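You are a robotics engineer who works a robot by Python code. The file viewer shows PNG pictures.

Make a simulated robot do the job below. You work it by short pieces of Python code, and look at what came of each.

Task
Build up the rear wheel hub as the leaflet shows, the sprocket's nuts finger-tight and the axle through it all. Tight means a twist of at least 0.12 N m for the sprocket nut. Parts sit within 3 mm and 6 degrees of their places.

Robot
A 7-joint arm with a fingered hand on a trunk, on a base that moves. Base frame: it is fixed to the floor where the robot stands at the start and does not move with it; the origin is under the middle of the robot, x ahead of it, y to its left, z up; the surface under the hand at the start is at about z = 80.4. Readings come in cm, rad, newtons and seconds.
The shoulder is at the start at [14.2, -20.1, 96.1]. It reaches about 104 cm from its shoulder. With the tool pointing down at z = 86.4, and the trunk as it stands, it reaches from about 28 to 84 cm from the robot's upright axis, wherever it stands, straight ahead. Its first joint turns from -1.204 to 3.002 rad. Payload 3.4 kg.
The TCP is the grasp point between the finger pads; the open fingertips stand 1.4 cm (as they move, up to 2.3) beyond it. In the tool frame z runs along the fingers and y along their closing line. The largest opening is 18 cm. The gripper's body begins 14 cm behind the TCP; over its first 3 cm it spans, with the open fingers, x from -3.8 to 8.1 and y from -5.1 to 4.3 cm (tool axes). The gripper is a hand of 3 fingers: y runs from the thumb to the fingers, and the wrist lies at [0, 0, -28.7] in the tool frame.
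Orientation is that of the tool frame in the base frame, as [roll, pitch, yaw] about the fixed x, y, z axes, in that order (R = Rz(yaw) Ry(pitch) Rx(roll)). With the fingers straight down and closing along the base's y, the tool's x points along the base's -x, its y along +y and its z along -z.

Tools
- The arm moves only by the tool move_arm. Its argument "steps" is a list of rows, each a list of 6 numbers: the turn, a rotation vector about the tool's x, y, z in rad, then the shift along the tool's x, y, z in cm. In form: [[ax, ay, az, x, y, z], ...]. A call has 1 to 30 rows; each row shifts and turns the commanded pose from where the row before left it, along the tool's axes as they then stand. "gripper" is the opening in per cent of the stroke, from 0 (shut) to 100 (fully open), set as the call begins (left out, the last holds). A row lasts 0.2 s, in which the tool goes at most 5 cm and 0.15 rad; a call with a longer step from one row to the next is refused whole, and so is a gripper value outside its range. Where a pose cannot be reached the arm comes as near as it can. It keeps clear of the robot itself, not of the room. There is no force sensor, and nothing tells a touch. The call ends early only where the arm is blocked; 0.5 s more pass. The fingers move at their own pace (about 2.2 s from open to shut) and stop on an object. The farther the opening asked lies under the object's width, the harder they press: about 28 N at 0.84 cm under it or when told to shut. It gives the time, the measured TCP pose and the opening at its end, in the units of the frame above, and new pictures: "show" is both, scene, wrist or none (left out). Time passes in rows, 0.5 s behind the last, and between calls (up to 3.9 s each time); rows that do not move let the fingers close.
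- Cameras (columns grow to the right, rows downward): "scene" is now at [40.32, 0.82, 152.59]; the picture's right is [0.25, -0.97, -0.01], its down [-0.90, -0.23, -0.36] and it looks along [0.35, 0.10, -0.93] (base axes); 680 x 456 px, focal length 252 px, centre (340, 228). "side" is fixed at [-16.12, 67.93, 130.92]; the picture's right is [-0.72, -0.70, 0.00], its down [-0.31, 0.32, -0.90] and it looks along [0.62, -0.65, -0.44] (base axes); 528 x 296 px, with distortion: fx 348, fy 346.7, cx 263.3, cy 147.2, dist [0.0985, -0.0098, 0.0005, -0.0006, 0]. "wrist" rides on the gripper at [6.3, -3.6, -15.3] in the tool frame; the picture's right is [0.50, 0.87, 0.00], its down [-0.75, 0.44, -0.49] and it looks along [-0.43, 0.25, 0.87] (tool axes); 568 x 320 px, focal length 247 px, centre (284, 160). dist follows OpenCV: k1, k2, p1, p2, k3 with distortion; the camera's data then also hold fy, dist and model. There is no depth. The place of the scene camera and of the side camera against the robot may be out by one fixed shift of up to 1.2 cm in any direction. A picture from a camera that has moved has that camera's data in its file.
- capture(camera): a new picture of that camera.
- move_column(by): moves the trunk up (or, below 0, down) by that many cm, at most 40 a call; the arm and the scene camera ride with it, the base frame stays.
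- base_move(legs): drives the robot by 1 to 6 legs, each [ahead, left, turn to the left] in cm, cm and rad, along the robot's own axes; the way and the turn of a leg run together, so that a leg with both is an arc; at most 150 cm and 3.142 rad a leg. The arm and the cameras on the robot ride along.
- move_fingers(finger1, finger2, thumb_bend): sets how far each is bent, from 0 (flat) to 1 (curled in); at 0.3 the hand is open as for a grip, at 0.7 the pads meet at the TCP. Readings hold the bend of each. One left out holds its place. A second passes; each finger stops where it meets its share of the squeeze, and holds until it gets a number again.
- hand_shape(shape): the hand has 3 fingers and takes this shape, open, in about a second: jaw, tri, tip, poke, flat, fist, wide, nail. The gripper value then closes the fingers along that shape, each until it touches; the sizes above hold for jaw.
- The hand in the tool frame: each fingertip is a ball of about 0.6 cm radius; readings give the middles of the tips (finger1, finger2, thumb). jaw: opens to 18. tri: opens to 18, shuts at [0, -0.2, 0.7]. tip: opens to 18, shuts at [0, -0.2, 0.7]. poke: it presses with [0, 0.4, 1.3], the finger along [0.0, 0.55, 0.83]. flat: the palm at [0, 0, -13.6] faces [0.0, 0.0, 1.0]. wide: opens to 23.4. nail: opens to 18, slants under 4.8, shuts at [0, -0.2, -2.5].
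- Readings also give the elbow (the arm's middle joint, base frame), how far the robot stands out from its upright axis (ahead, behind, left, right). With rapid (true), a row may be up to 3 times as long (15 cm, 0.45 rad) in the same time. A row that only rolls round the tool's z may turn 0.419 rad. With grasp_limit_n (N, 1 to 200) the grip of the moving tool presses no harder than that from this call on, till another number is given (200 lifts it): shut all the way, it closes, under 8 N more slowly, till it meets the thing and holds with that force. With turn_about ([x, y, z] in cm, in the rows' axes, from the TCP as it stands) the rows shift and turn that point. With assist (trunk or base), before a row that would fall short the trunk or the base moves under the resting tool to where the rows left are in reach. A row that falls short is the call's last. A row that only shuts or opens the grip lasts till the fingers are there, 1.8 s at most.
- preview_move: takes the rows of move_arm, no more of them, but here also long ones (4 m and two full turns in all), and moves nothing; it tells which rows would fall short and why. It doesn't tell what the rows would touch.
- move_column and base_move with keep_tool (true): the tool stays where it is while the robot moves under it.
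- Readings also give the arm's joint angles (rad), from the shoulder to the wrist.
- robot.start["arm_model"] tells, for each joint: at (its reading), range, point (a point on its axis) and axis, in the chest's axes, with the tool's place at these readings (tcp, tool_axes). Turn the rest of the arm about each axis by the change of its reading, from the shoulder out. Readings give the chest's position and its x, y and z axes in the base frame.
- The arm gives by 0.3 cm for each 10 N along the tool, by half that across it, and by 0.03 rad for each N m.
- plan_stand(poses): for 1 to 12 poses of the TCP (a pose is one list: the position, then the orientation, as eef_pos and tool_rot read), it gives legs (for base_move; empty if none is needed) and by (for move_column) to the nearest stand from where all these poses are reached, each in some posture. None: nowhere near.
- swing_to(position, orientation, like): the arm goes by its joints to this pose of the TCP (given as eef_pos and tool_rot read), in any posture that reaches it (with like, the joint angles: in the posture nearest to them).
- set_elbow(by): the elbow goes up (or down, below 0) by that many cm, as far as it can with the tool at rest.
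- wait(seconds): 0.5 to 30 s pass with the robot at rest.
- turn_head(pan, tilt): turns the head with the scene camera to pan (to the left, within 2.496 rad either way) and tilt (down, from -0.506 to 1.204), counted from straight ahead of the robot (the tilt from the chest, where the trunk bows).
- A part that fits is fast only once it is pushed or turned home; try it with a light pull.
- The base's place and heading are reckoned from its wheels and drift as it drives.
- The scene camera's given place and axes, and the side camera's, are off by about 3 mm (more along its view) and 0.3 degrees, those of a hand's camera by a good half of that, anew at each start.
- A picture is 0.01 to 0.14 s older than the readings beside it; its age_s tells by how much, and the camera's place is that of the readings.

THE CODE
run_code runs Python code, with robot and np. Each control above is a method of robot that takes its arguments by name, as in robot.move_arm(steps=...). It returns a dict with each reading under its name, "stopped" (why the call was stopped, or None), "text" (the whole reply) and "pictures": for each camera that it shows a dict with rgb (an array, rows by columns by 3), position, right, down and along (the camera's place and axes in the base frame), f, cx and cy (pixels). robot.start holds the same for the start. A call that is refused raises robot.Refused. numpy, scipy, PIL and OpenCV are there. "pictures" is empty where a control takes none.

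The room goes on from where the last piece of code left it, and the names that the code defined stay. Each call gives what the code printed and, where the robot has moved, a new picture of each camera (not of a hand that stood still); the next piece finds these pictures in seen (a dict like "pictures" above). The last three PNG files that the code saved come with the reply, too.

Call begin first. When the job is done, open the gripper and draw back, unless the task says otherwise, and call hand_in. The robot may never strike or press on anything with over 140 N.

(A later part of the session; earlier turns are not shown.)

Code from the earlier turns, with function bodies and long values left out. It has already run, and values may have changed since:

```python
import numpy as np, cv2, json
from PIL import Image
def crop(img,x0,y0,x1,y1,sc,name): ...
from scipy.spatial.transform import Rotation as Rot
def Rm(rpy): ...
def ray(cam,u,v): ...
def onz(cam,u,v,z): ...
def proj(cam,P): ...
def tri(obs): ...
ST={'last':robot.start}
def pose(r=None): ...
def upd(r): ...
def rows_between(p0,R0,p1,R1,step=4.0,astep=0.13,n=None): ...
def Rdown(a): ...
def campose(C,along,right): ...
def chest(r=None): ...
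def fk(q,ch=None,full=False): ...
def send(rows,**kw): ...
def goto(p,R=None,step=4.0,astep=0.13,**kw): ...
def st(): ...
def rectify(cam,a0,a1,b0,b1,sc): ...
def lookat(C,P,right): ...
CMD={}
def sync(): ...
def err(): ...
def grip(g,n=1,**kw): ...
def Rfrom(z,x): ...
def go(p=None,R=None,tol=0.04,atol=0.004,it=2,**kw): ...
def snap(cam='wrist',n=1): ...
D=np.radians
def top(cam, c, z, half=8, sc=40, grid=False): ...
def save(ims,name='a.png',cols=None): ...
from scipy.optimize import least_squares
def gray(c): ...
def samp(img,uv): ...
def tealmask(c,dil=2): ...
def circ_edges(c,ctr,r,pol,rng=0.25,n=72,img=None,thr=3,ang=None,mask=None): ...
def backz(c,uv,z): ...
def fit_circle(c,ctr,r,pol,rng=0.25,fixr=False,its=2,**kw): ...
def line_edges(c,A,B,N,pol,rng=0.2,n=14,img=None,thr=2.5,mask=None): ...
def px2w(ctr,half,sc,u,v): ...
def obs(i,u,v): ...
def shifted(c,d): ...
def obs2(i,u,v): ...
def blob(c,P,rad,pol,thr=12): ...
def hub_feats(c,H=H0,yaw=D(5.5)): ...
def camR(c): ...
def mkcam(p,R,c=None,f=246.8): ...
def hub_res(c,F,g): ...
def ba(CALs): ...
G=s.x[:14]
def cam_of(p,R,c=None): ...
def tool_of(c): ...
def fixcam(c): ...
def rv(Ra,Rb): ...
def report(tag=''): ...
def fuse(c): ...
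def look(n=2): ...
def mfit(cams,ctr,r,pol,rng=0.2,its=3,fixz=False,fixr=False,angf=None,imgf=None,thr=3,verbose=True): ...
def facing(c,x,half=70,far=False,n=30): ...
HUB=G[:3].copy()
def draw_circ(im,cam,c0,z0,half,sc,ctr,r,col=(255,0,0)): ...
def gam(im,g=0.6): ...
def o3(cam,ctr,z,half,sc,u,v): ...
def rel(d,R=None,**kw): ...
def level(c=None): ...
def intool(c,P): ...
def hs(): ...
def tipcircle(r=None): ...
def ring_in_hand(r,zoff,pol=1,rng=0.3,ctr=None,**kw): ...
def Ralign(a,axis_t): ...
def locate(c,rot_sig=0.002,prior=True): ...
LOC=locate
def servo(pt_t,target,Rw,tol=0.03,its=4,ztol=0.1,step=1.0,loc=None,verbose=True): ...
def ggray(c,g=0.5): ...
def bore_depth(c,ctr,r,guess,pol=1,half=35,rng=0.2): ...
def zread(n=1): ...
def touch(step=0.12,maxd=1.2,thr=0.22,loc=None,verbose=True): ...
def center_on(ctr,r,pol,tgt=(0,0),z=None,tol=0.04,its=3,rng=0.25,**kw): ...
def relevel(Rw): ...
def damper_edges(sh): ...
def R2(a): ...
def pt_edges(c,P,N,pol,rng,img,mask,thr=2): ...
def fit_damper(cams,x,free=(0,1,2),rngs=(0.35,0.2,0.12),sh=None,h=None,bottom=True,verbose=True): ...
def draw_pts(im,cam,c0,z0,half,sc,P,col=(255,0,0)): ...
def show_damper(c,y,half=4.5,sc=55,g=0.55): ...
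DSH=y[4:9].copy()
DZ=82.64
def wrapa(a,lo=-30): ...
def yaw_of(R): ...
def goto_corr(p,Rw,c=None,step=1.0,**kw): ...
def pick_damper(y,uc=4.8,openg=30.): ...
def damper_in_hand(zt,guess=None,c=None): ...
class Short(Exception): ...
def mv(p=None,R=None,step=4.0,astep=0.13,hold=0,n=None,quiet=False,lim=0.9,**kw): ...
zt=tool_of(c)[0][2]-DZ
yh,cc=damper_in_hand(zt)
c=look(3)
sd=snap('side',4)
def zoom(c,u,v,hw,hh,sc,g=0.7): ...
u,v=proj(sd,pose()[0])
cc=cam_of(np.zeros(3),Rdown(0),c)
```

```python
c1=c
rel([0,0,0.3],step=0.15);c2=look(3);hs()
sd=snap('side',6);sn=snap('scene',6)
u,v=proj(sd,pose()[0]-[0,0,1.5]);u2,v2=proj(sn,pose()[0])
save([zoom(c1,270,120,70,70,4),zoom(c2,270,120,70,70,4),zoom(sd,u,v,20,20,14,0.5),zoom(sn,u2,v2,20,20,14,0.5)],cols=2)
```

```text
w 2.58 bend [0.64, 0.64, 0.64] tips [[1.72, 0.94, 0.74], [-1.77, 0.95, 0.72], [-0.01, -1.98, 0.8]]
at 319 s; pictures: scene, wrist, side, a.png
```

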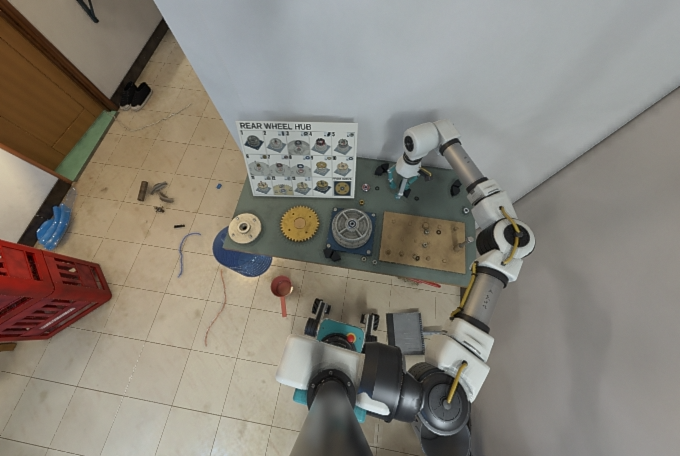

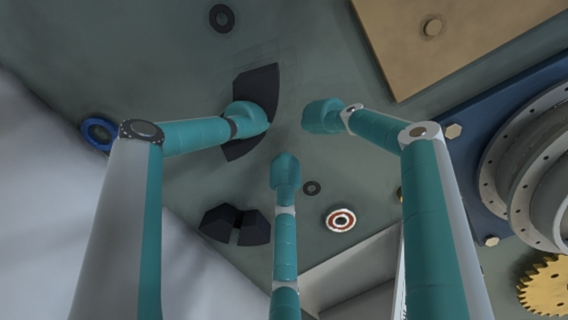

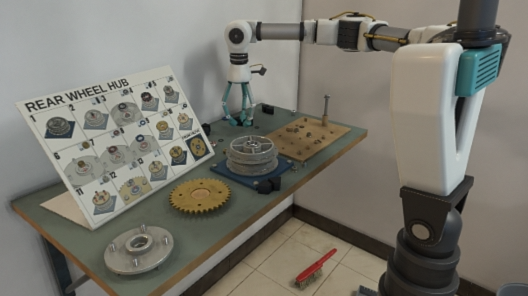

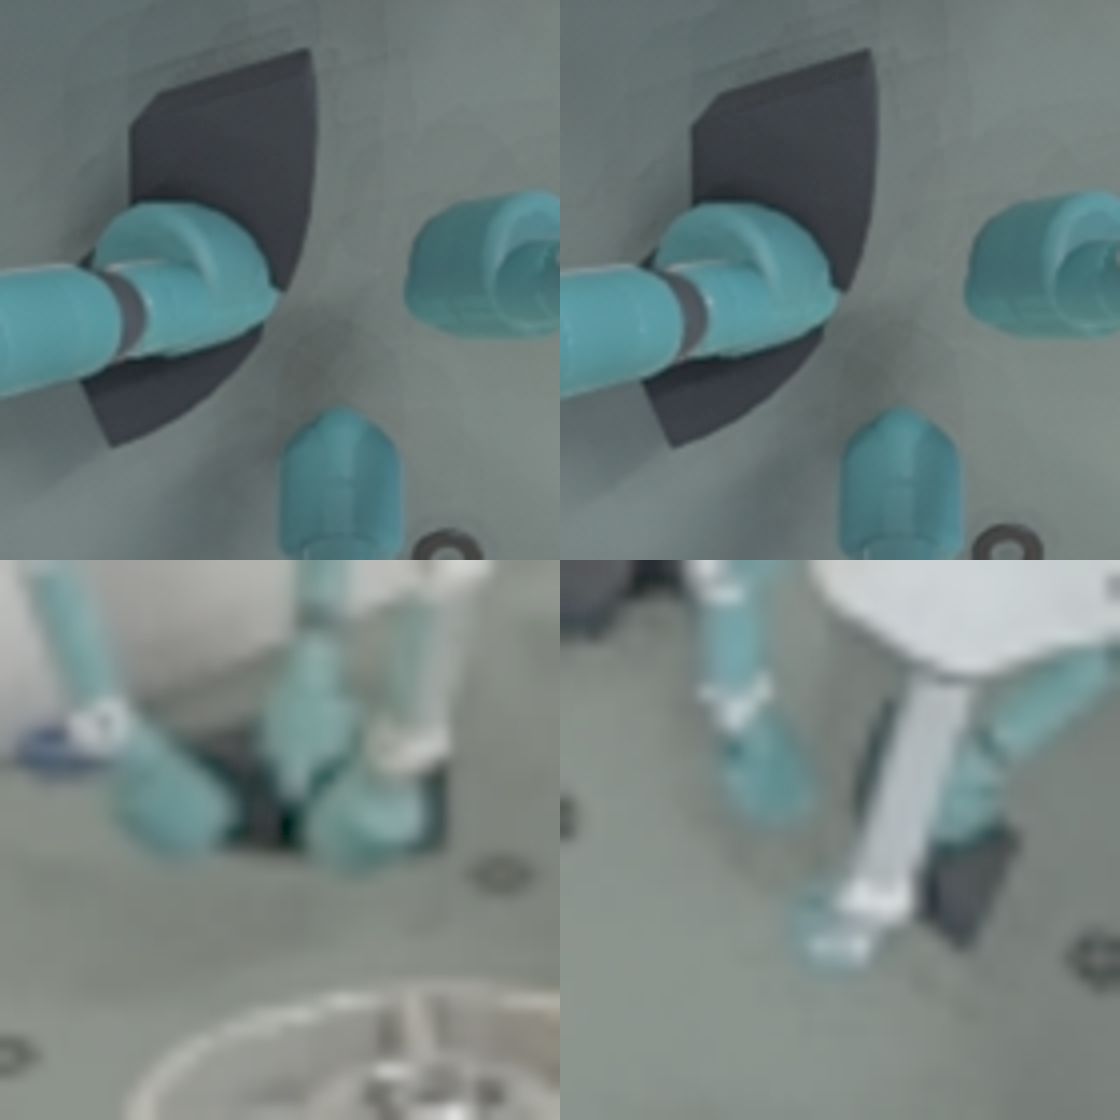

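```python
def dcorners(sh=DSH):
    Ro,s,e,ui,ri=sh;a0=np.arcsin(s/Ro);a1=np.pi/4-np.arcsin(e/Ro);ai=np.pi/4-np.arcsin(e/ri)
    return dict(oe=Ro*np.array([np.cos(a1),np.sin(a1)]),os=Ro*np.array([np.cos(a0),np.sin(a0)]),ie=ri*np.array([np.cos(ai),np.sin(ai)]),is_=np.array([ui,s]))
K=dcorners();cc=cam_of(np.zeros(3),Rdown(0),c2)
Z=lambda u,v:np.array([200+u/5,50+v/5])
pts=[(np.r_[K['oe'],0],Z(392,92)),(np.r_[K['oe'],-2.65],Z(386,62)),(np.r_[K['ie'],0],Z(163,158)),(np.r_[K['ie'],-2.65],Z(198,118)),(np.r_[K['os'],0],Z(358,365)),(np.r_[K['oe']*[1,-1],0],Z(140,558))]
def dpose(x): return x[:3],Rot.from_rotvec(x[3:]).as_matrix()@Rot.from_euler('z',np.pi/2).as_matrix()
def f(x):
    t,R=dpose(x);return np.concatenate([proj(cc,t+R@P)-u for P,u in pts])
s=least_squares(f,[0,-7,-0.2,0,0,0]);print(s.x[:3],np.degrees(s.x[3:]),s.fun.round(1))
t,R=dpose(s.x);print('thumb ball in damper frame',R.T@(np.array([0,-1.98,-0.75])-t))
im=zoom(c2,270,120,70,70,6)
P,N,_=damper_edges(DSH)
for z,col in((0,(255,0,0)),(-2.65,(0,255,0))):
    for u in proj(cc,np.c_[P,np.full(len(P),z)]@R.T+t): cv2.circle(im,(int((u[0]-200)*6),int((u[1]-50)*6)),2,col,-1)
save(im)
```

```text
[-0.009 -7.018 -0.035] [-1.797 -0.829  0.549] [-1.5  0.1 -0.5 -0.5  2.1 -0.5  0.5 -0.6 -0.5  0.9 -0.   0.7]
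thumb ball in damper frame [ 5.058 -0.049 -0.557]
at 319 s; pictures: a.png
```

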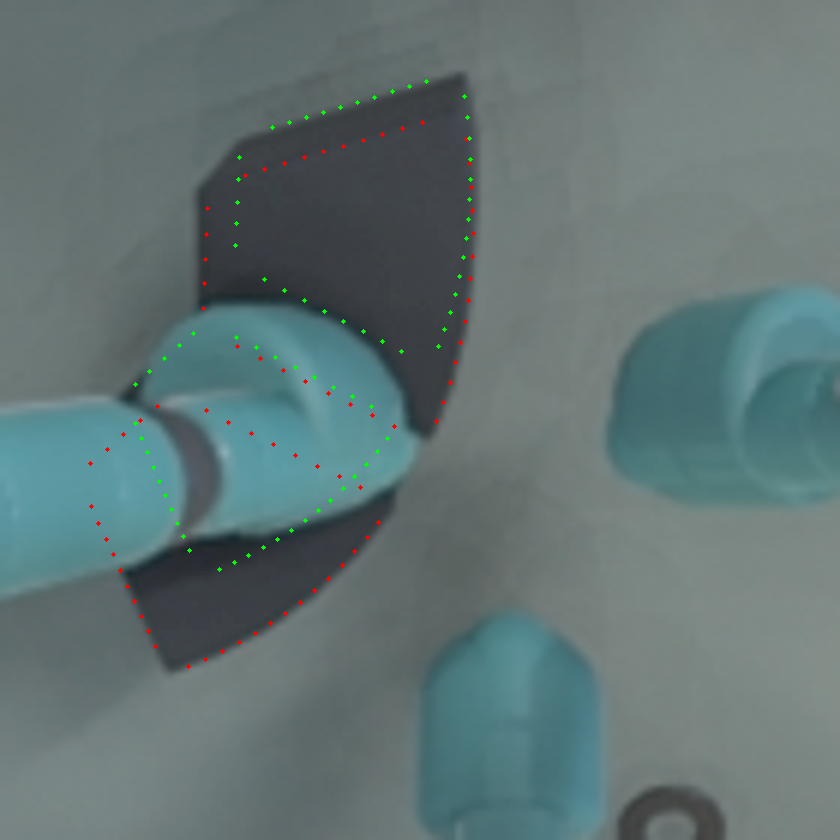

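```python
yh,cc=damper_in_hand(0.15,guess=[0,-7.0,np.pi/2])
rel([0,0,6.7],step=1.0)
def pocket(k): return G[3]+k*np.pi/2
def damper_target(yh,k,zbot):
    """tool-frame point (sector centre at the bottom), its target, and the tool's orientation"""
    th=pocket(k);Rw=Rdown(th-yh[2]);M=Rdown(0)
    # use the damper's middle as the reference point
    mid=np.r_[yh[:2]+4.3*np.array([np.cos(yh[2]),np.sin(yh[2])]),yh[3]-2.65]
    return M.T@mid,np.r_[HUB[:2]+(4.3-0.08)*np.array([np.cos(th),np.sin(th)]),zbot],Rw
pt,tg,Rw=damper_target(yh,2,89.2)
mv(tg-Rw@pt,Rw,step=1.5,astep=0.06,hold=2)
yh,cc=damper_in_hand(0.15,guess=yh);hs()
c=LOC(snap(n=2));print(c['shift'])
save([show_damper(cc,yh),gam(top(c,HUB,87.8,8.25,30))])
```

```text
damper [ 0.064 -7.025] 91.04 [-0.15   5.672  0.413  0.441  2.961  3.008  2.85 ] n 34 med 0.008
damper [ 0.031 -7.087] 90.84 [-0.15   5.672  0.413  0.441  2.961  3.008  2.85 ] n 32 med 0.007
w 2.51 bend [0.64, 0.64, 0.65] tips [[1.72, 0.94, 0.74], [-1.77, 0.95, 0.72], [-0.02, -2.01, 0.8]]
[-0.034 -0.036  0.062]
at 326 s; pictures: scene, wrist, side, a.png
```

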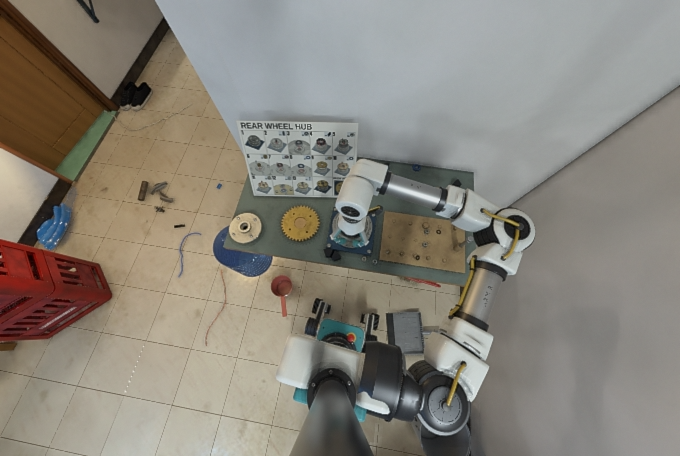

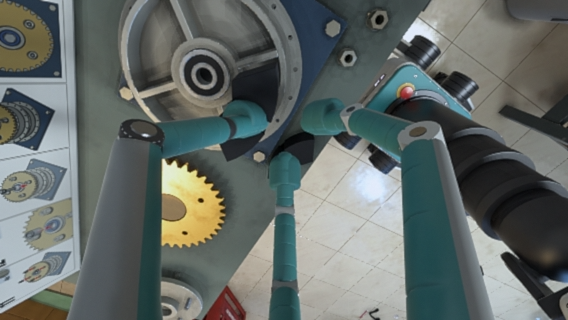

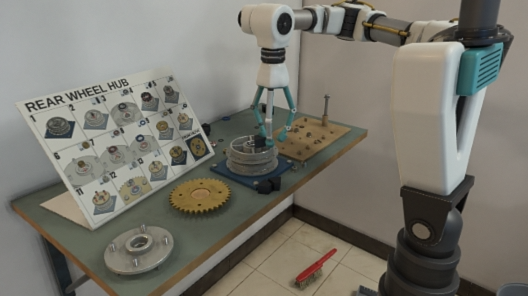

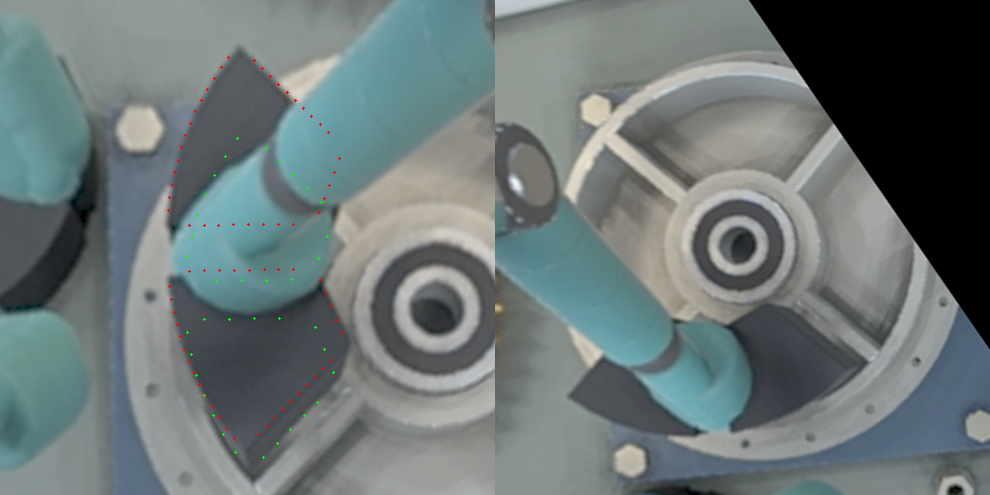

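```python
pt,tg,Rw=damper_target(yh,2,88.15)
c=servo(pt,tg,Rw,tol=0.04)
c_a=c
for dz in (0.6,0.5,0.45):
    rel([0,0,-dz],step=0.2);c=LOC(snap(n=2));p,R=tool_of(c);y_,cc=damper_in_hand(0.15,guess=yh,c=c);print(p+R@pt,tg,'cmd',CMD['p'][2])
    if np.linalg.norm(y_[:2]-yh[:2])>0.2:break
hs()
save([gam(top(c_,tg,87.8,5,60)) for c_ in (c_a,c)])
```

```text
at [44.153  5.37  89.314] d [-0.011  0.023 -1.164] rot [-4.3 -0.7  1.3] shift [-0.034 -0.034  0.061]
  at [44.15   5.455 88.153] d [-0.008 -0.062 -0.003] rot [-3.6 -0.5  1.9] shift [-0.059 -0.058 -0.012]
  at [44.129  5.433 88.14 ] d [ 0.013 -0.04   0.01 ] rot [-4.1 -0.9  1.8] shift [-0.054 -0.053 -0.007]
  at [44.214  5.347 88.128] d [-0.072  0.046  0.022] rot [-3.6 -0.6  2.2] shift [ 0.083 -0.035 -0.005]
damper [ 0.128 -7.104] 92.68 [-0.15   5.672  0.413  0.441  2.961  3.008  2.85 ] n 31 med 0.022
[44.127  5.406 87.404] [44.142  5.393 88.15 ] cmd 90.24346542161896
damper [ 0.115 -7.067] 91.53 [-0.15   5.672  0.413  0.441  2.961  3.008  2.85 ] n 33 med 0.018
[44.177  5.385 87.016] [44.142  5.393 88.15 ] cmd 89.74346542161896
damper [-0.127 -6.977] 88.69 [-0.15   5.672  0.413  0.441  2.961  3.008  2.85 ] n 30 med 0.014
[44.238  5.37  86.489] [44.142  5.393 88.15 ] cmd 89.29346542161896
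w 2.61 bend [0.64, 0.64, 0.64] tips [[1.72, 0.94, 0.74], [-1.77, 0.95, 0.72], [0.04, -2.01, 0.65]]
at 333 s; pictures: scene, wrist, side, a.png
```

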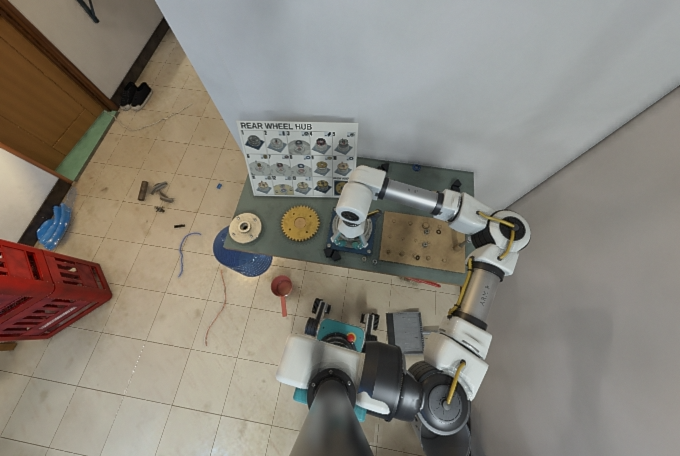

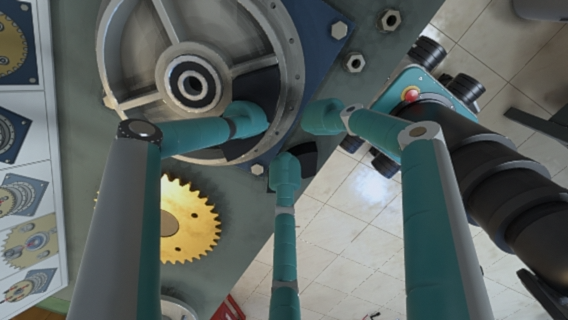

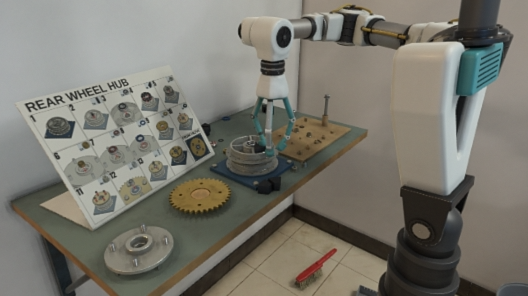

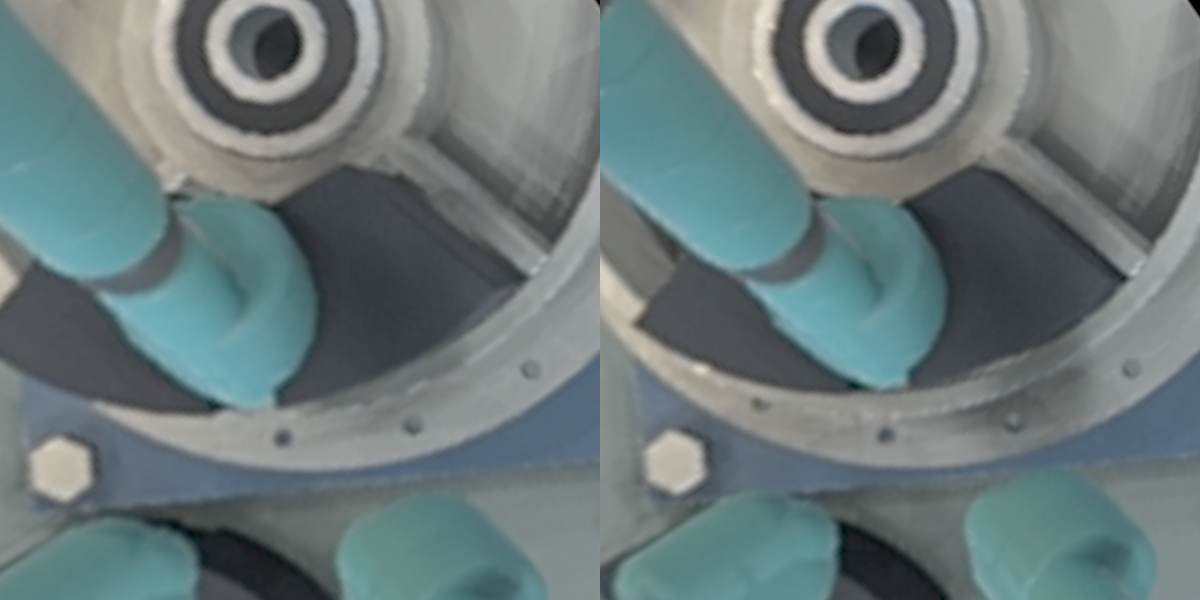

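```python
u=np.array([np.cos(pocket(2)),np.sin(pocket(2)),0])
rel([0,0,0.1])
ims=[]
for i in range(3):
    rel(u*0.4,step=0.13);c=LOC(snap());p,R=tool_of(c);print(p,CMD['p'],ST['last']['fingertips'][2]);ims.append(gam(top(c,tg,87.8,5,50)))
save(ims)
```

```text
[41.075  5.122 89.398] [41.019  5.075 89.393] [-0.03, -2.09, 0.75]
[40.772  5.105 89.457] [40.621  5.036 89.393] [-0.03, -2.09, 0.75]
[40.448  5.071 89.436] [40.223  4.997 89.393] [-0.01, -2.0, 0.65]
at 338 s; pictures: scene, wrist, side, a.png
```

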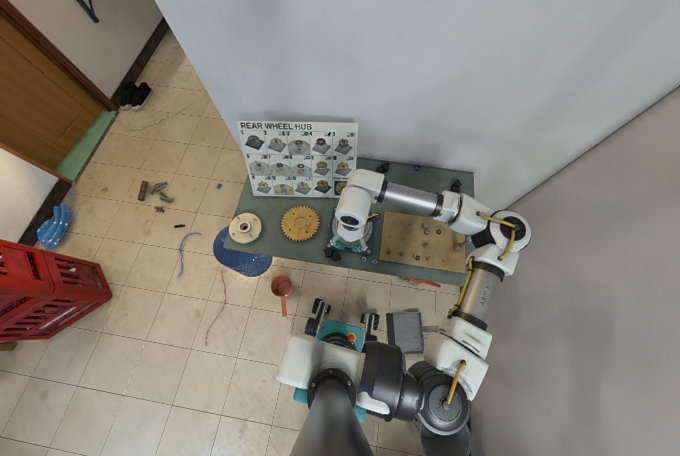

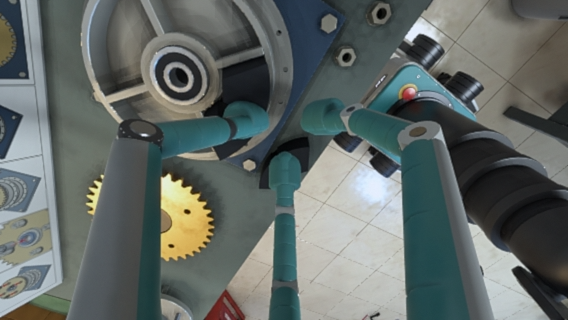

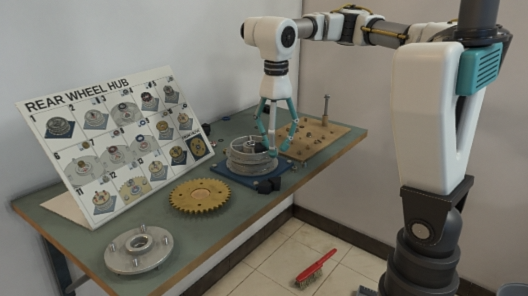

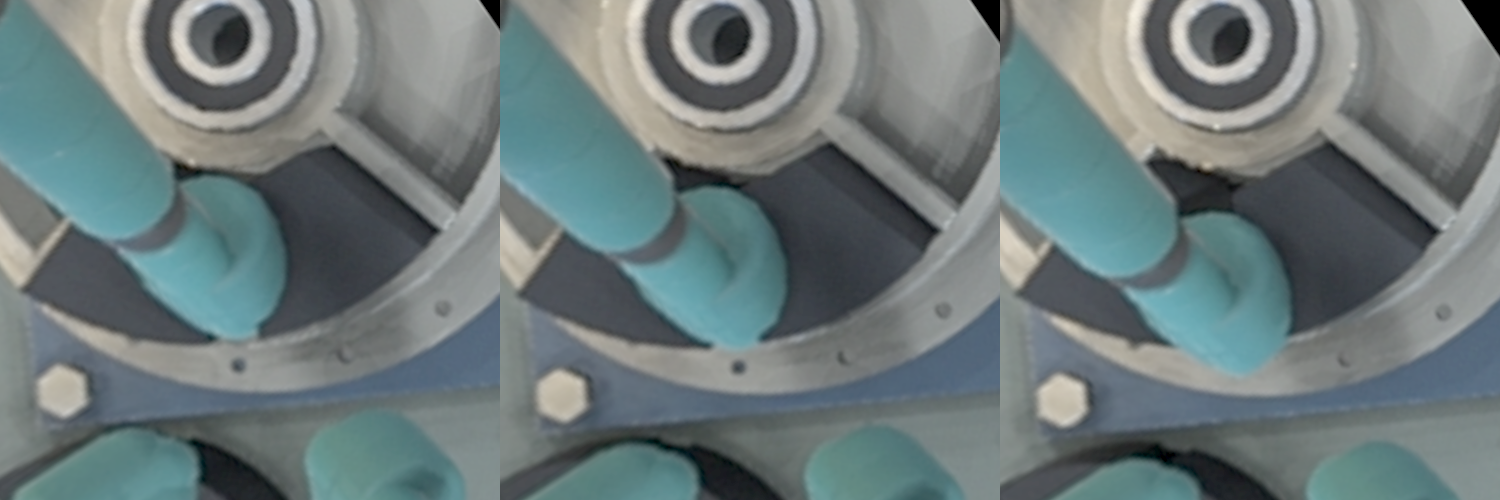

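```python
ims=[]
for i in range(3):
    rel(u*0.4,step=0.13);c=LOC(snap());p,R=tool_of(c);print(p,CMD['p'],ST['last']['fingertips'][2]);ims.append(gam(top(c,tg,87.8,5,50)))
save(ims)
```

```text
[39.811  5.051 89.44 ] [39.825  4.959 89.393] [0.06, -1.93, 0.69]
[39.526  5.026 89.448] [39.427  4.92  89.393] [0.0, -2.03, 0.68]
[39.048  5.038 89.376] [39.029  4.881 89.393] [0.0, -2.03, 0.68]
at 342 s; pictures: scene, wrist, side, a.png
```

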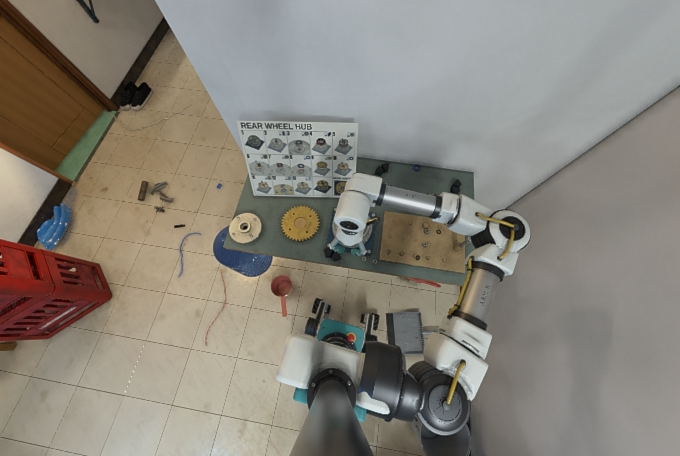

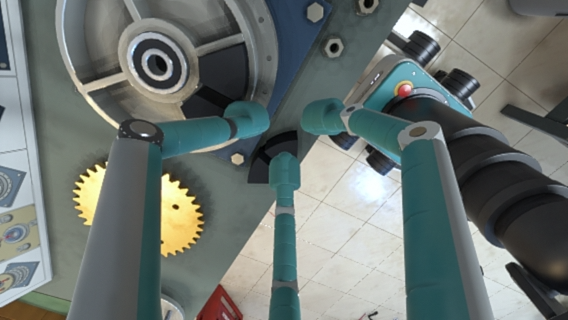

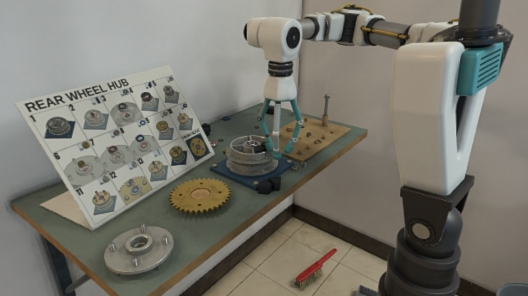

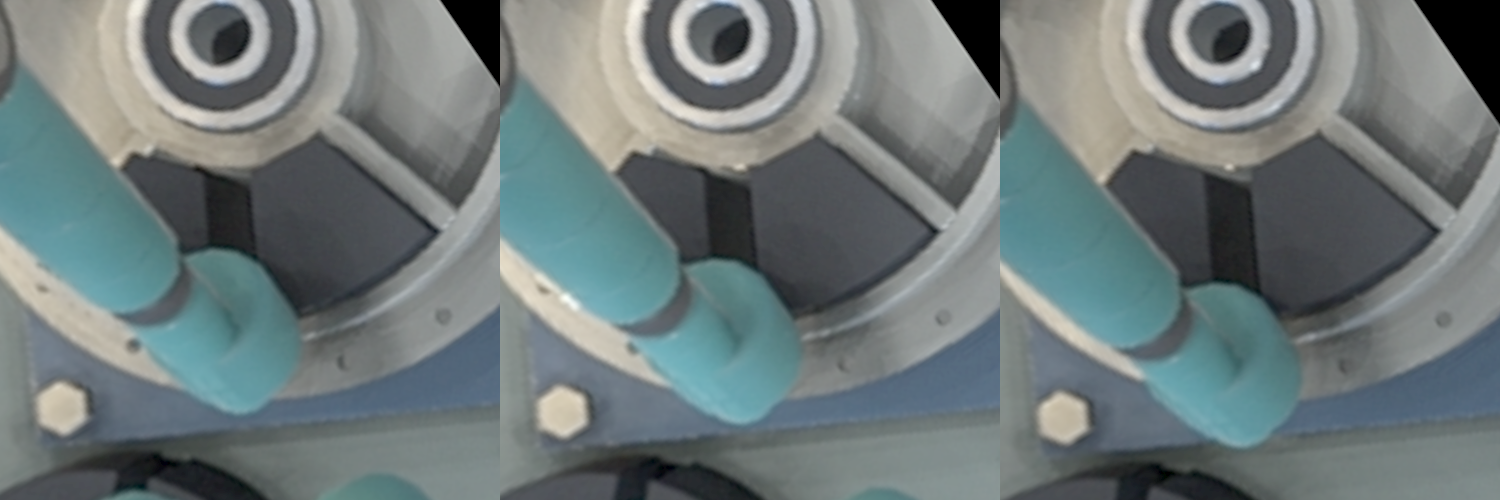

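```python
rel([0,0,3]);
K=dcorners();a0=np.arcsin(DSH[1]/DSH[0]);a1=np.pi/4-np.arcsin(DSH[2]/DSH[0])
poly=[DSH[0]*np.array([np.cos(a),np.sin(a)]) for a in np.linspace(a0,a1,60)]
for A,B in [(K['oe'],K['ie']),(K['ie'],K['is_']),(K['is_'],K['os'])]:
    poly+= [A+(B-A)*t for t in np.linspace(0,1,60)]
poly=np.array(poly);poly=np.vstack([poly,poly*[1,-1]])
corn=np.array([K[k]*[1,s_] for k in K for s_ in(1,-1)])
from scipy.spatial import cKDTree
tree=cKDTree(poly);rb=0.52
def contacts(c,phi):
    out=[]
    for k in range(3):
        d=np.array([np.cos(phi+k*2*np.pi/3),np.sin(phi+k*2*np.pi/3)])
        rho=np.arange(6,0.5,-0.02);dist,idx=tree.query(c+rho[:,None]*d);j=np.argmax(dist<rb)
        if dist[j]>=rb:return None
        n=(c+rho[j]*d-poly[idx[j]]);n/=np.linalg.norm(n);out.append((rho[j],poly[idx[j]],n,d))
    return out
res=[]
for phi in np.radians(np.arange(0,61,3)):
    for c0 in [(4.7,0),(4.5,1),(4.5,-1),(3.5,0),(3.6,1),(3.6,-1)]:
        c_=np.array(c0,float)
        for it in range(12):
            o=contacts(c_,phi)
            if o is None:break
            rho=np.array([x[0] for x in o]);c_=c_+0.4*sum((x[0]-rho.mean())*x[3] for x in o)
        if o is None or np.ptp(rho)>0.06:continue
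        res.append((round(np.degrees(phi)),c_.round(2),round(rho.mean(),2),[round(np.degrees(np.arccos(x[2]@x[3]))) for x in o],[round(np.linalg.norm(corn-x[1],axis=1).min(),2) for x in o],[x[1].round(1) for x in o]))
for r_ in sorted(res,key=lambda r:-min(r[4]))[:22]:print(r_)
```

```text
(48, array([ 4.62, -0.97]), np.float64(2.28), [40, 9, 44], [np.float64(0.24), np.float64(0.28), np.float64(0.98)], [array([5.6, 0.7]), array([ 2.9, -0.7]), array([ 4.9, -2.9])])
(48, array([ 4.62, -0.96]), np.float64(2.28), [39, 8, 44], [np.float64(0.24), np.float64(0.25), np.float64(0.98)], [array([5.6, 0.7]), array([ 2.9, -0.6]), array([ 4.9, -2.9])])
(48, array([ 4.61, -0.99]), np.float64(2.28), [42, 9, 41], [np.float64(0.24), np.float64(0.3), np.float64(0.98)], [array([5.6, 0.7]), array([ 2.9, -0.7]), array([ 4.9, -2.9])])
(48, array([ 4.62, -0.97]), np.float64(2.29), [40, 9, 42], [np.float64(0.24), np.float64(0.28), np.float64(0.98)], [array([5.6, 0.7]), array([ 2.9, -0.7]), array([ 4.9, -2.9])])
(48, array([ 4.62, -0.97]), np.float64(2.27), [41, 10, 44], [np.float64(0.24), np.float64(0.28), np.float64(0.98)], [array([5.6, 0.7]), array([ 2.9, -0.7]), array([ 4.9, -2.9])])
(48, array([ 4.61, -0.98]), np.float64(2.28), [42, 10, 42], [np.float64(0.24), np.float64(0.3), np.float64(0.98)], [array([5.6, 0.7]), array([ 2.9, -0.7]), array([ 4.9, -2.9])])
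(51, array([ 4.66, -0.76]), np.float64(2.28), [45, 13, 39], [np.float64(0.55), np.float64(0.2), np.float64(1.28)], [array([5.6, 1. ]), array([ 2.9, -0.6]), array([ 5. , -2.6])])
(21, array([ 4.1 , -1.74]), np.float64(2.15), [28, 16, 35], [np.float64(0.49), np.float64(0.18), np.float64(0.27)], [array([ 5.6, -0.9]), array([ 2.9, -0.6]), array([ 4.1, -3.5])])
(21, array([ 4.1 , -1.73]), np.float64(2.15), [29, 17, 36], [np.float64(0.49), np.float64(0.18), np.float64(0.27)], [array([ 5.6, -0.9]), array([ 2.9, -0.6]), array([ 4.1, -3.5])])
(21, array([ 4.09, -1.74]), np.float64(2.15), [29, 16, 34], [np.float64(0.49), np.float64(0.18), np.float64(0.27)], [array([ 5.6, -0.9]), array([ 2.9, -0.6]), array([ 4.1, -3.5])])
(21, array([ 4.09, -1.74]), np.float64(2.15), [29, 16, 34], [np.float64(0.49), np.float64(0.18), np.float64(0.27)], [array([ 5.6, -0.9]), array([ 2.9, -0.6]), array([ 4.1, -3.5])])
(51, array([ 4.67, -0.74]), np.float64(2.27), [44, 14, 42], [np.float64(0.55), np.float64(0.18), np.float64(1.28)], [array([5.6, 1. ]), array([ 2.9, -0.6]), array([ 5. , -2.6])])
(51, array([ 4.67, -0.74]), np.float64(2.27), [44, 12, 42], [np.float64(0.55), np.float64(0.18), np.float64(1.28)], [array([5.6, 1. ]), array([ 2.9, -0.6]), array([ 5. , -2.6])])
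(21, array([ 4.1 , -1.73]), np.float64(2.15), [28, 18, 35], [np.float64(0.49), np.float64(0.15), np.float64(0.27)], [array([ 5.6, -0.9]), array([ 2.9, -0.6]), array([ 4.1, -3.5])])
(21, array([ 4.1 , -1.73]), np.float64(2.15), [28, 18, 34], [np.float64(0.49), np.float64(0.15), np.float64(0.27)], [array([ 5.6, -0.9]), array([ 2.9, -0.6]), array([ 4.1, -3.5])])
(51, array([ 4.67, -0.73]), np.float64(2.27), [43, 12, 43], [np.float64(0.55), np.float64(0.15), np.float64(1.28)], [array([5.6, 1. ]), array([ 2.9, -0.6]), array([ 5. , -2.6])])
(51, array([ 4.68, -0.72]), np.float64(2.27), [41, 14, 44], [np.float64(0.55), np.float64(0.15), np.float64(1.28)], [array([5.6, 1. ]), array([ 2.9, -0.6]), array([ 5. , -2.6])])
(51, array([ 4.68, -0.71]), np.float64(2.27), [41, 12, 39], [np.float64(0.55), np.float64(0.13), np.float64(1.34)], [array([5.6, 1. ]), array([ 2.9, -0.5]), array([ 5.1, -2.6])])
(24, array([ 4.12, -1.83]), np.float64(2.18), [29, 14, 37], [np.float64(0.49), np.float64(0.35), np.float64(0.09)], [array([ 5.6, -0.9]), array([ 2.8, -0.7]), array([ 4.2, -3.6])])
(24, array([ 4.13, -1.83]), np.float64(2.18), [36, 14, 37], [np.float64(0.43), np.float64(0.35), np.float64(0.09)], [array([ 5.6, -0.8]), array([ 2.8, -0.7]), array([ 4.2, -3.6])])
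(24, array([ 4.13, -1.83]), np.float64(2.18), [35, 13, 37], [np.float64(0.43), np.float64(0.35), np.float64(0.09)], [array([ 5.6, -0.8]), array([ 2.8, -0.7]), array([ 4.2, -3.6])])
(24, array([ 4.12, -1.82]), np.float64(2.18), [35, 13, 38], [np.float64(0.43), np.float64(0.35), np.float64(0.09)], [array([ 5.6, -0.8]), array([ 2.8, -0.7]), array([ 4.2, -3.6])])
at 343 s; pictures: scene, wrist, side
```

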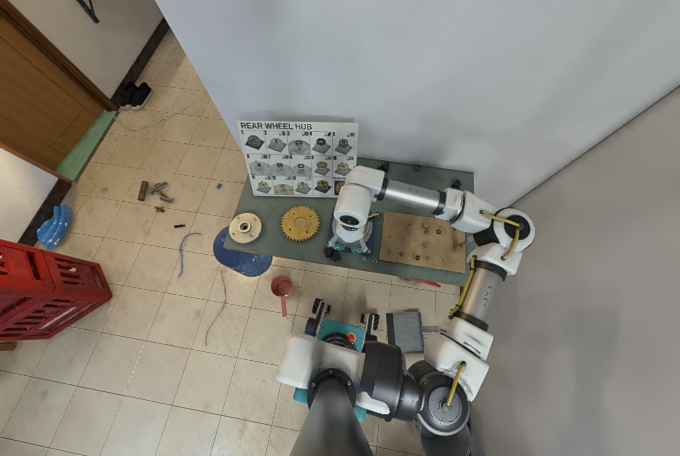

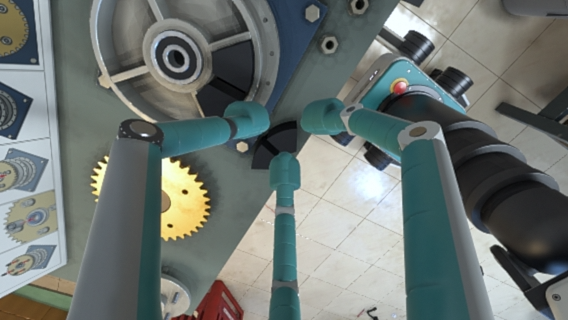

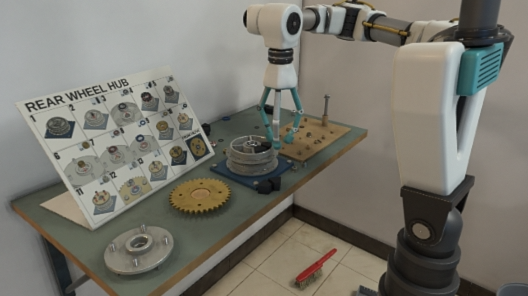

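```python
mv([37.5,10.5,91.5],Rdown(D(95)),gripper=50.,hold=3,quiet=True);V=[look(3)]
mv([37.5,10.5,91.5],Rdown(D(185)),hold=2,quiet=True);V.append(look(3))
save([gam(top(c,(37.5,10.5),DZ,6,55,True),0.6) for c in V])
```

```text
at 347 s; pictures: scene, wrist, side, a.png
```

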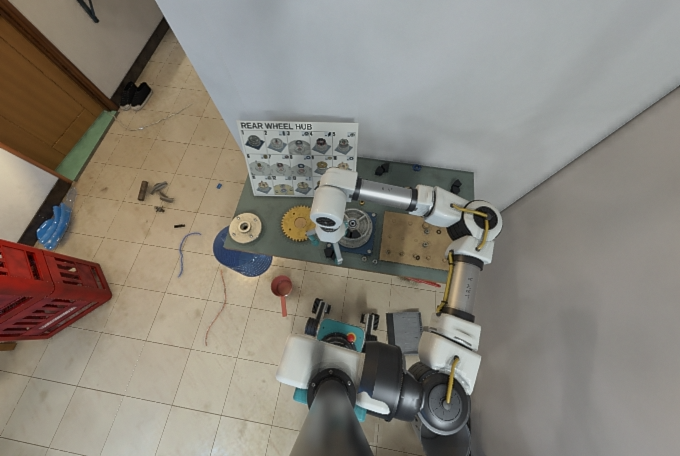

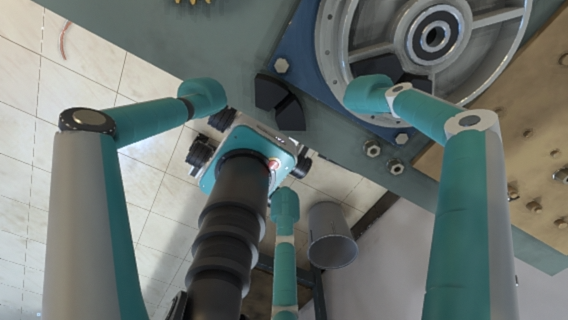

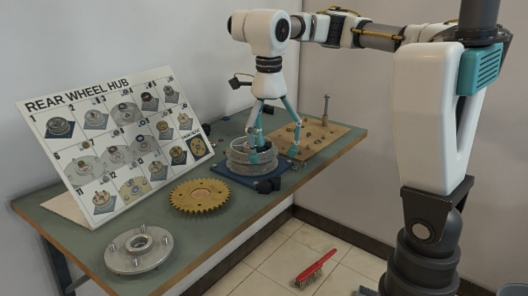

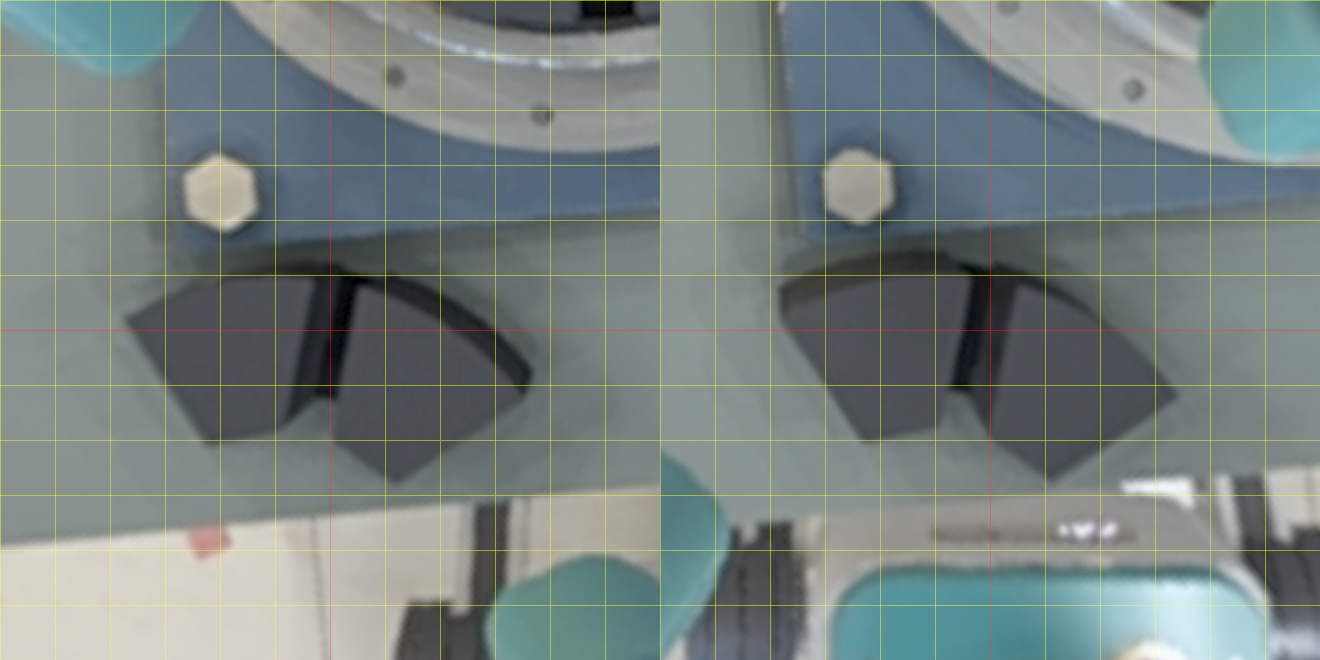

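```python
y=fit_damper(V,[32.9,11.53,D(-11),DZ],free=(0,1,2,3))
def pick_damper(y,dl=11.5,uc=4.72,openg=27.,zo=0.35):
    for i,z in enumerate((DZ+2.2,DZ+zo,DZ+zo,DZ+zo)):
        th=y[2]+D(dl);p=np.r_[y[:2]+uc*np.array([np.cos(th),np.sin(th)]),z];Rw=Rdown(th-np.pi/2)
        if i==0:
            mv(np.r_[p[:2],CMD['p'][2]],Rw,gripper=openg,hold=2,quiet=True);mv(p,Rw,hold=2,quiet=True,step=2)
        else:
            pt,Rt=tool_of(c);print('  d',p-pt,rv(Rw,Rt).round(1))
            if np.linalg.norm((p-pt)[:2])<0.07 and abs((p-pt)[2])<0.12 and np.linalg.norm(rv(Rw,Rt))<12:break
            goto_corr(p,Rw,c,step=0.7)
        c=look();y=fit_damper([c],np.r_[y[:3],DZ])
    return y,c
y,c=pick_damper(y);st();save([show_damper(c,y)])
```

```text
damper [32.711 11.531] -11.43 [82.579  5.672  0.413  0.441  2.961  3.008  2.85 ] n 127 med 0.014
damper [32.771 11.467] -11.81 [82.64   5.672  0.413  0.441  2.961  3.008  2.85 ] n 57 med 0.013
  d [ 0.162 -0.148 -1.998] [ -1.   -4.3 -12. ]
damper [32.772 11.619] -12.53 [82.64   5.672  0.413  0.441  2.961  3.008  2.85 ] n 54 med 0.015
  d [-0.036  0.043  0.168] [  4.    6.7 -13.8]
damper [32.729 11.422] -11.99 [82.64   5.672  0.413  0.441  2.961  3.008  2.85 ] n 50 med 0.017
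  d [-0.067 -0.032 -0.021] [-3.9 -5.  14.5]
damper [32.791 11.417] -11.77 [82.64   5.672  0.413  0.441  2.961  3.008  2.85 ] n 50 med 0.019
t 354.3 pos [37.5, 11.35, 83.06] rot [3.14, -0.002, 1.564] w 4.7 tri q [1.604, 0.171, -1.559, 1.84, -1.658, 1.592, -1.466] trunk [-25.5, 28.7]
at 354 s; pictures: scene, wrist, side, a.png
```

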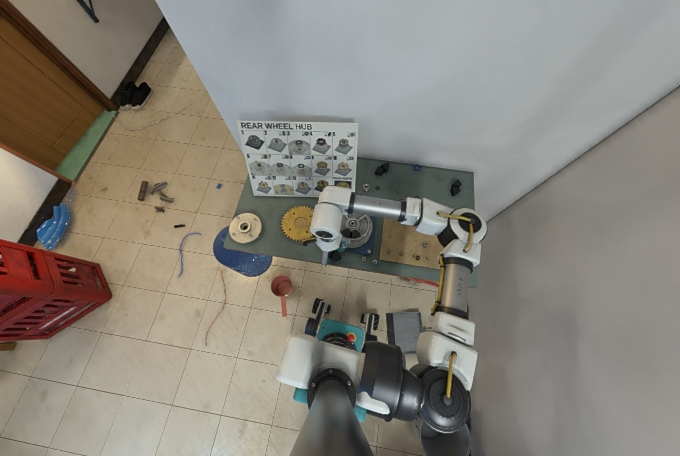

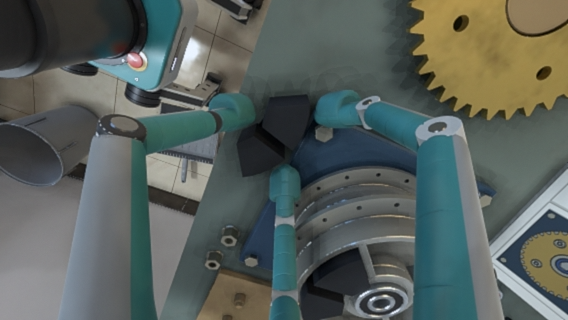

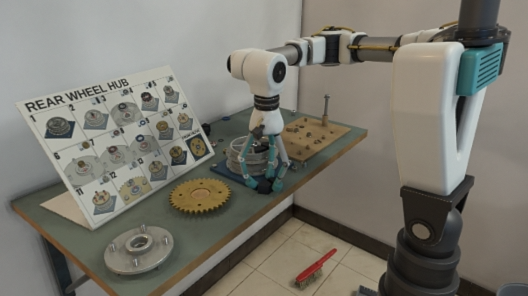

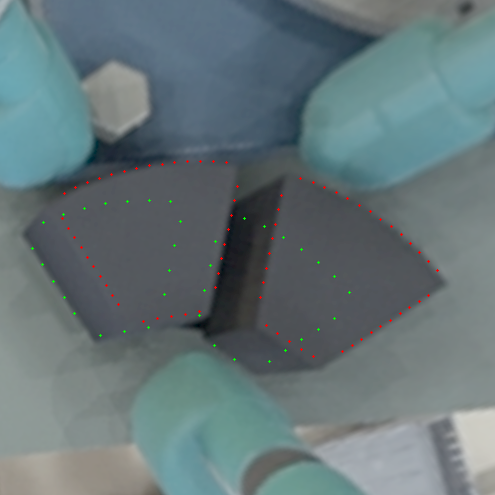

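```python
zt=tool_of(c)[0][2]-DZ+0.03;print(zt)
g0=np.r_[0,-4.72,np.pi/2-D(11.5)]
r=grip(20,n=4,grasp_limit_n=6);hs();y1,c1=damper_in_hand(zt,g0)
r=grip(17,n=4);hs();y2,c2=damper_in_hand(zt,y1)
r=upd(robot.wait(seconds=1));hs();y3,c3=damper_in_hand(zt,y2)
save([show_damper(c1,y1),show_damper(c3,y3)])
```

```text
0.43973456135233735
w 3.66 bend [0.63, 0.63, 0.62] tips [[1.92, 1.19, 0.71], [-1.88, 1.15, 0.64], [0.02, -2.29, 0.67]]
damper [-0.037 -4.765] 78.29 [-0.44   5.672  0.413  0.441  2.961  3.008  2.85 ] n 46 med 0.019
w 3.46 bend [0.63, 0.64, 0.62] tips [[1.78, 1.1, 0.7], [-1.75, 1.15, 0.77], [0.02, -2.29, 0.67]]
damper [-0.082 -4.808] 77.7 [-0.44   5.672  0.413  0.441  2.961  3.008  2.85 ] n 45 med 0.029
w 3.45 bend [0.63, 0.64, 0.62] tips [[1.78, 1.1, 0.7], [-1.89, 0.96, 0.75], [0.02, -2.29, 0.67]]
damper [-0.117 -4.85 ] 77.18 [-0.44   5.672  0.413  0.441  2.961  3.008  2.85 ] n 44 med 0.018
at 358 s; pictures: scene, wrist, side, a.png
```

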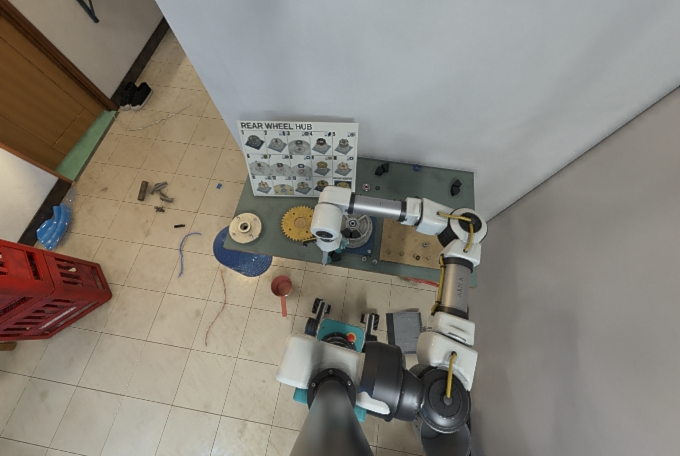

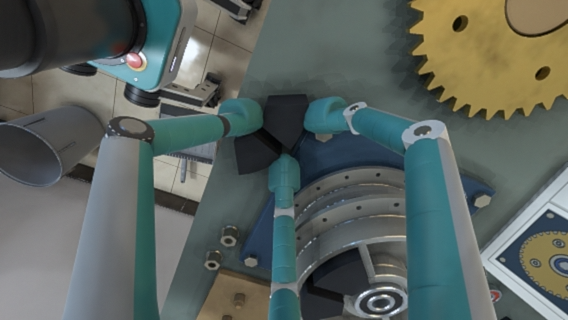

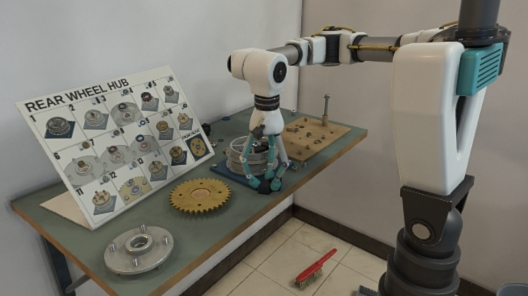

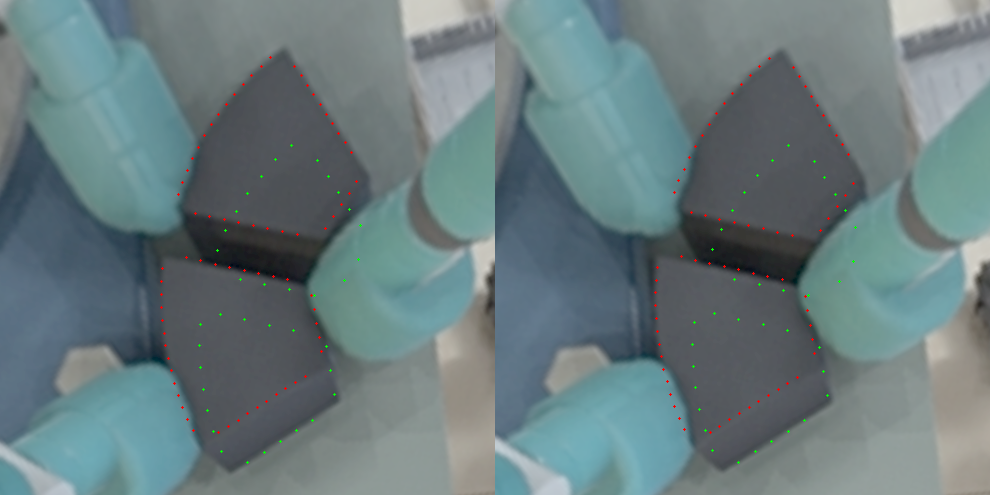

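```python
rel([0,0,1.0],step=0.35);hs();y4,c4=damper_in_hand(zt,y3)
ok=np.linalg.norm(y4[:2]-y3[:2])<0.25 and abs(y4[2]-y3[2])<D(3)
if ok:
    rel([0,0,8.3],step=1.0);y4,c4=damper_in_hand(zt,y4)
    pt,tg,Rw=damper_target(y4,0,89.3)
    mv(tg-Rw@pt,Rw,step=1.5,astep=0.08,hold=2)
    yh,cc=damper_in_hand(zt,y4);hs()
    c=LOC(snap(n=2));print(c['shift'])
    save([show_damper(cc,yh),gam(top(c,HUB,87.8,8.25,30))])
```

```text
w 3.47 bend [0.63, 0.64, 0.62] tips [[1.88, 0.96, 0.7], [-1.89, 1.0, 0.64], [0.02, -2.29, 0.67]]
damper [-0.102 -4.882] 77.62 [-0.44   5.672  0.413  0.441  2.961  3.008  2.85 ] n 42 med 0.014
damper [-0.14  -4.897] 77.04 [-0.44   5.672  0.413  0.441  2.961  3.008  2.85 ] n 46 med 0.018
damper [-0.175 -4.91 ] 76.75 [-0.44   5.672  0.413  0.441  2.961  3.008  2.85 ] n 42 med 0.019
w 3.47 bend [0.63, 0.64, 0.62] tips [[1.88, 0.96, 0.7], [-1.87, 0.93, 0.76], [0.02, -2.29, 0.67]]
[-0.015 -0.013  0.082]
at 364 s; pictures: scene, wrist, side, a.png
```

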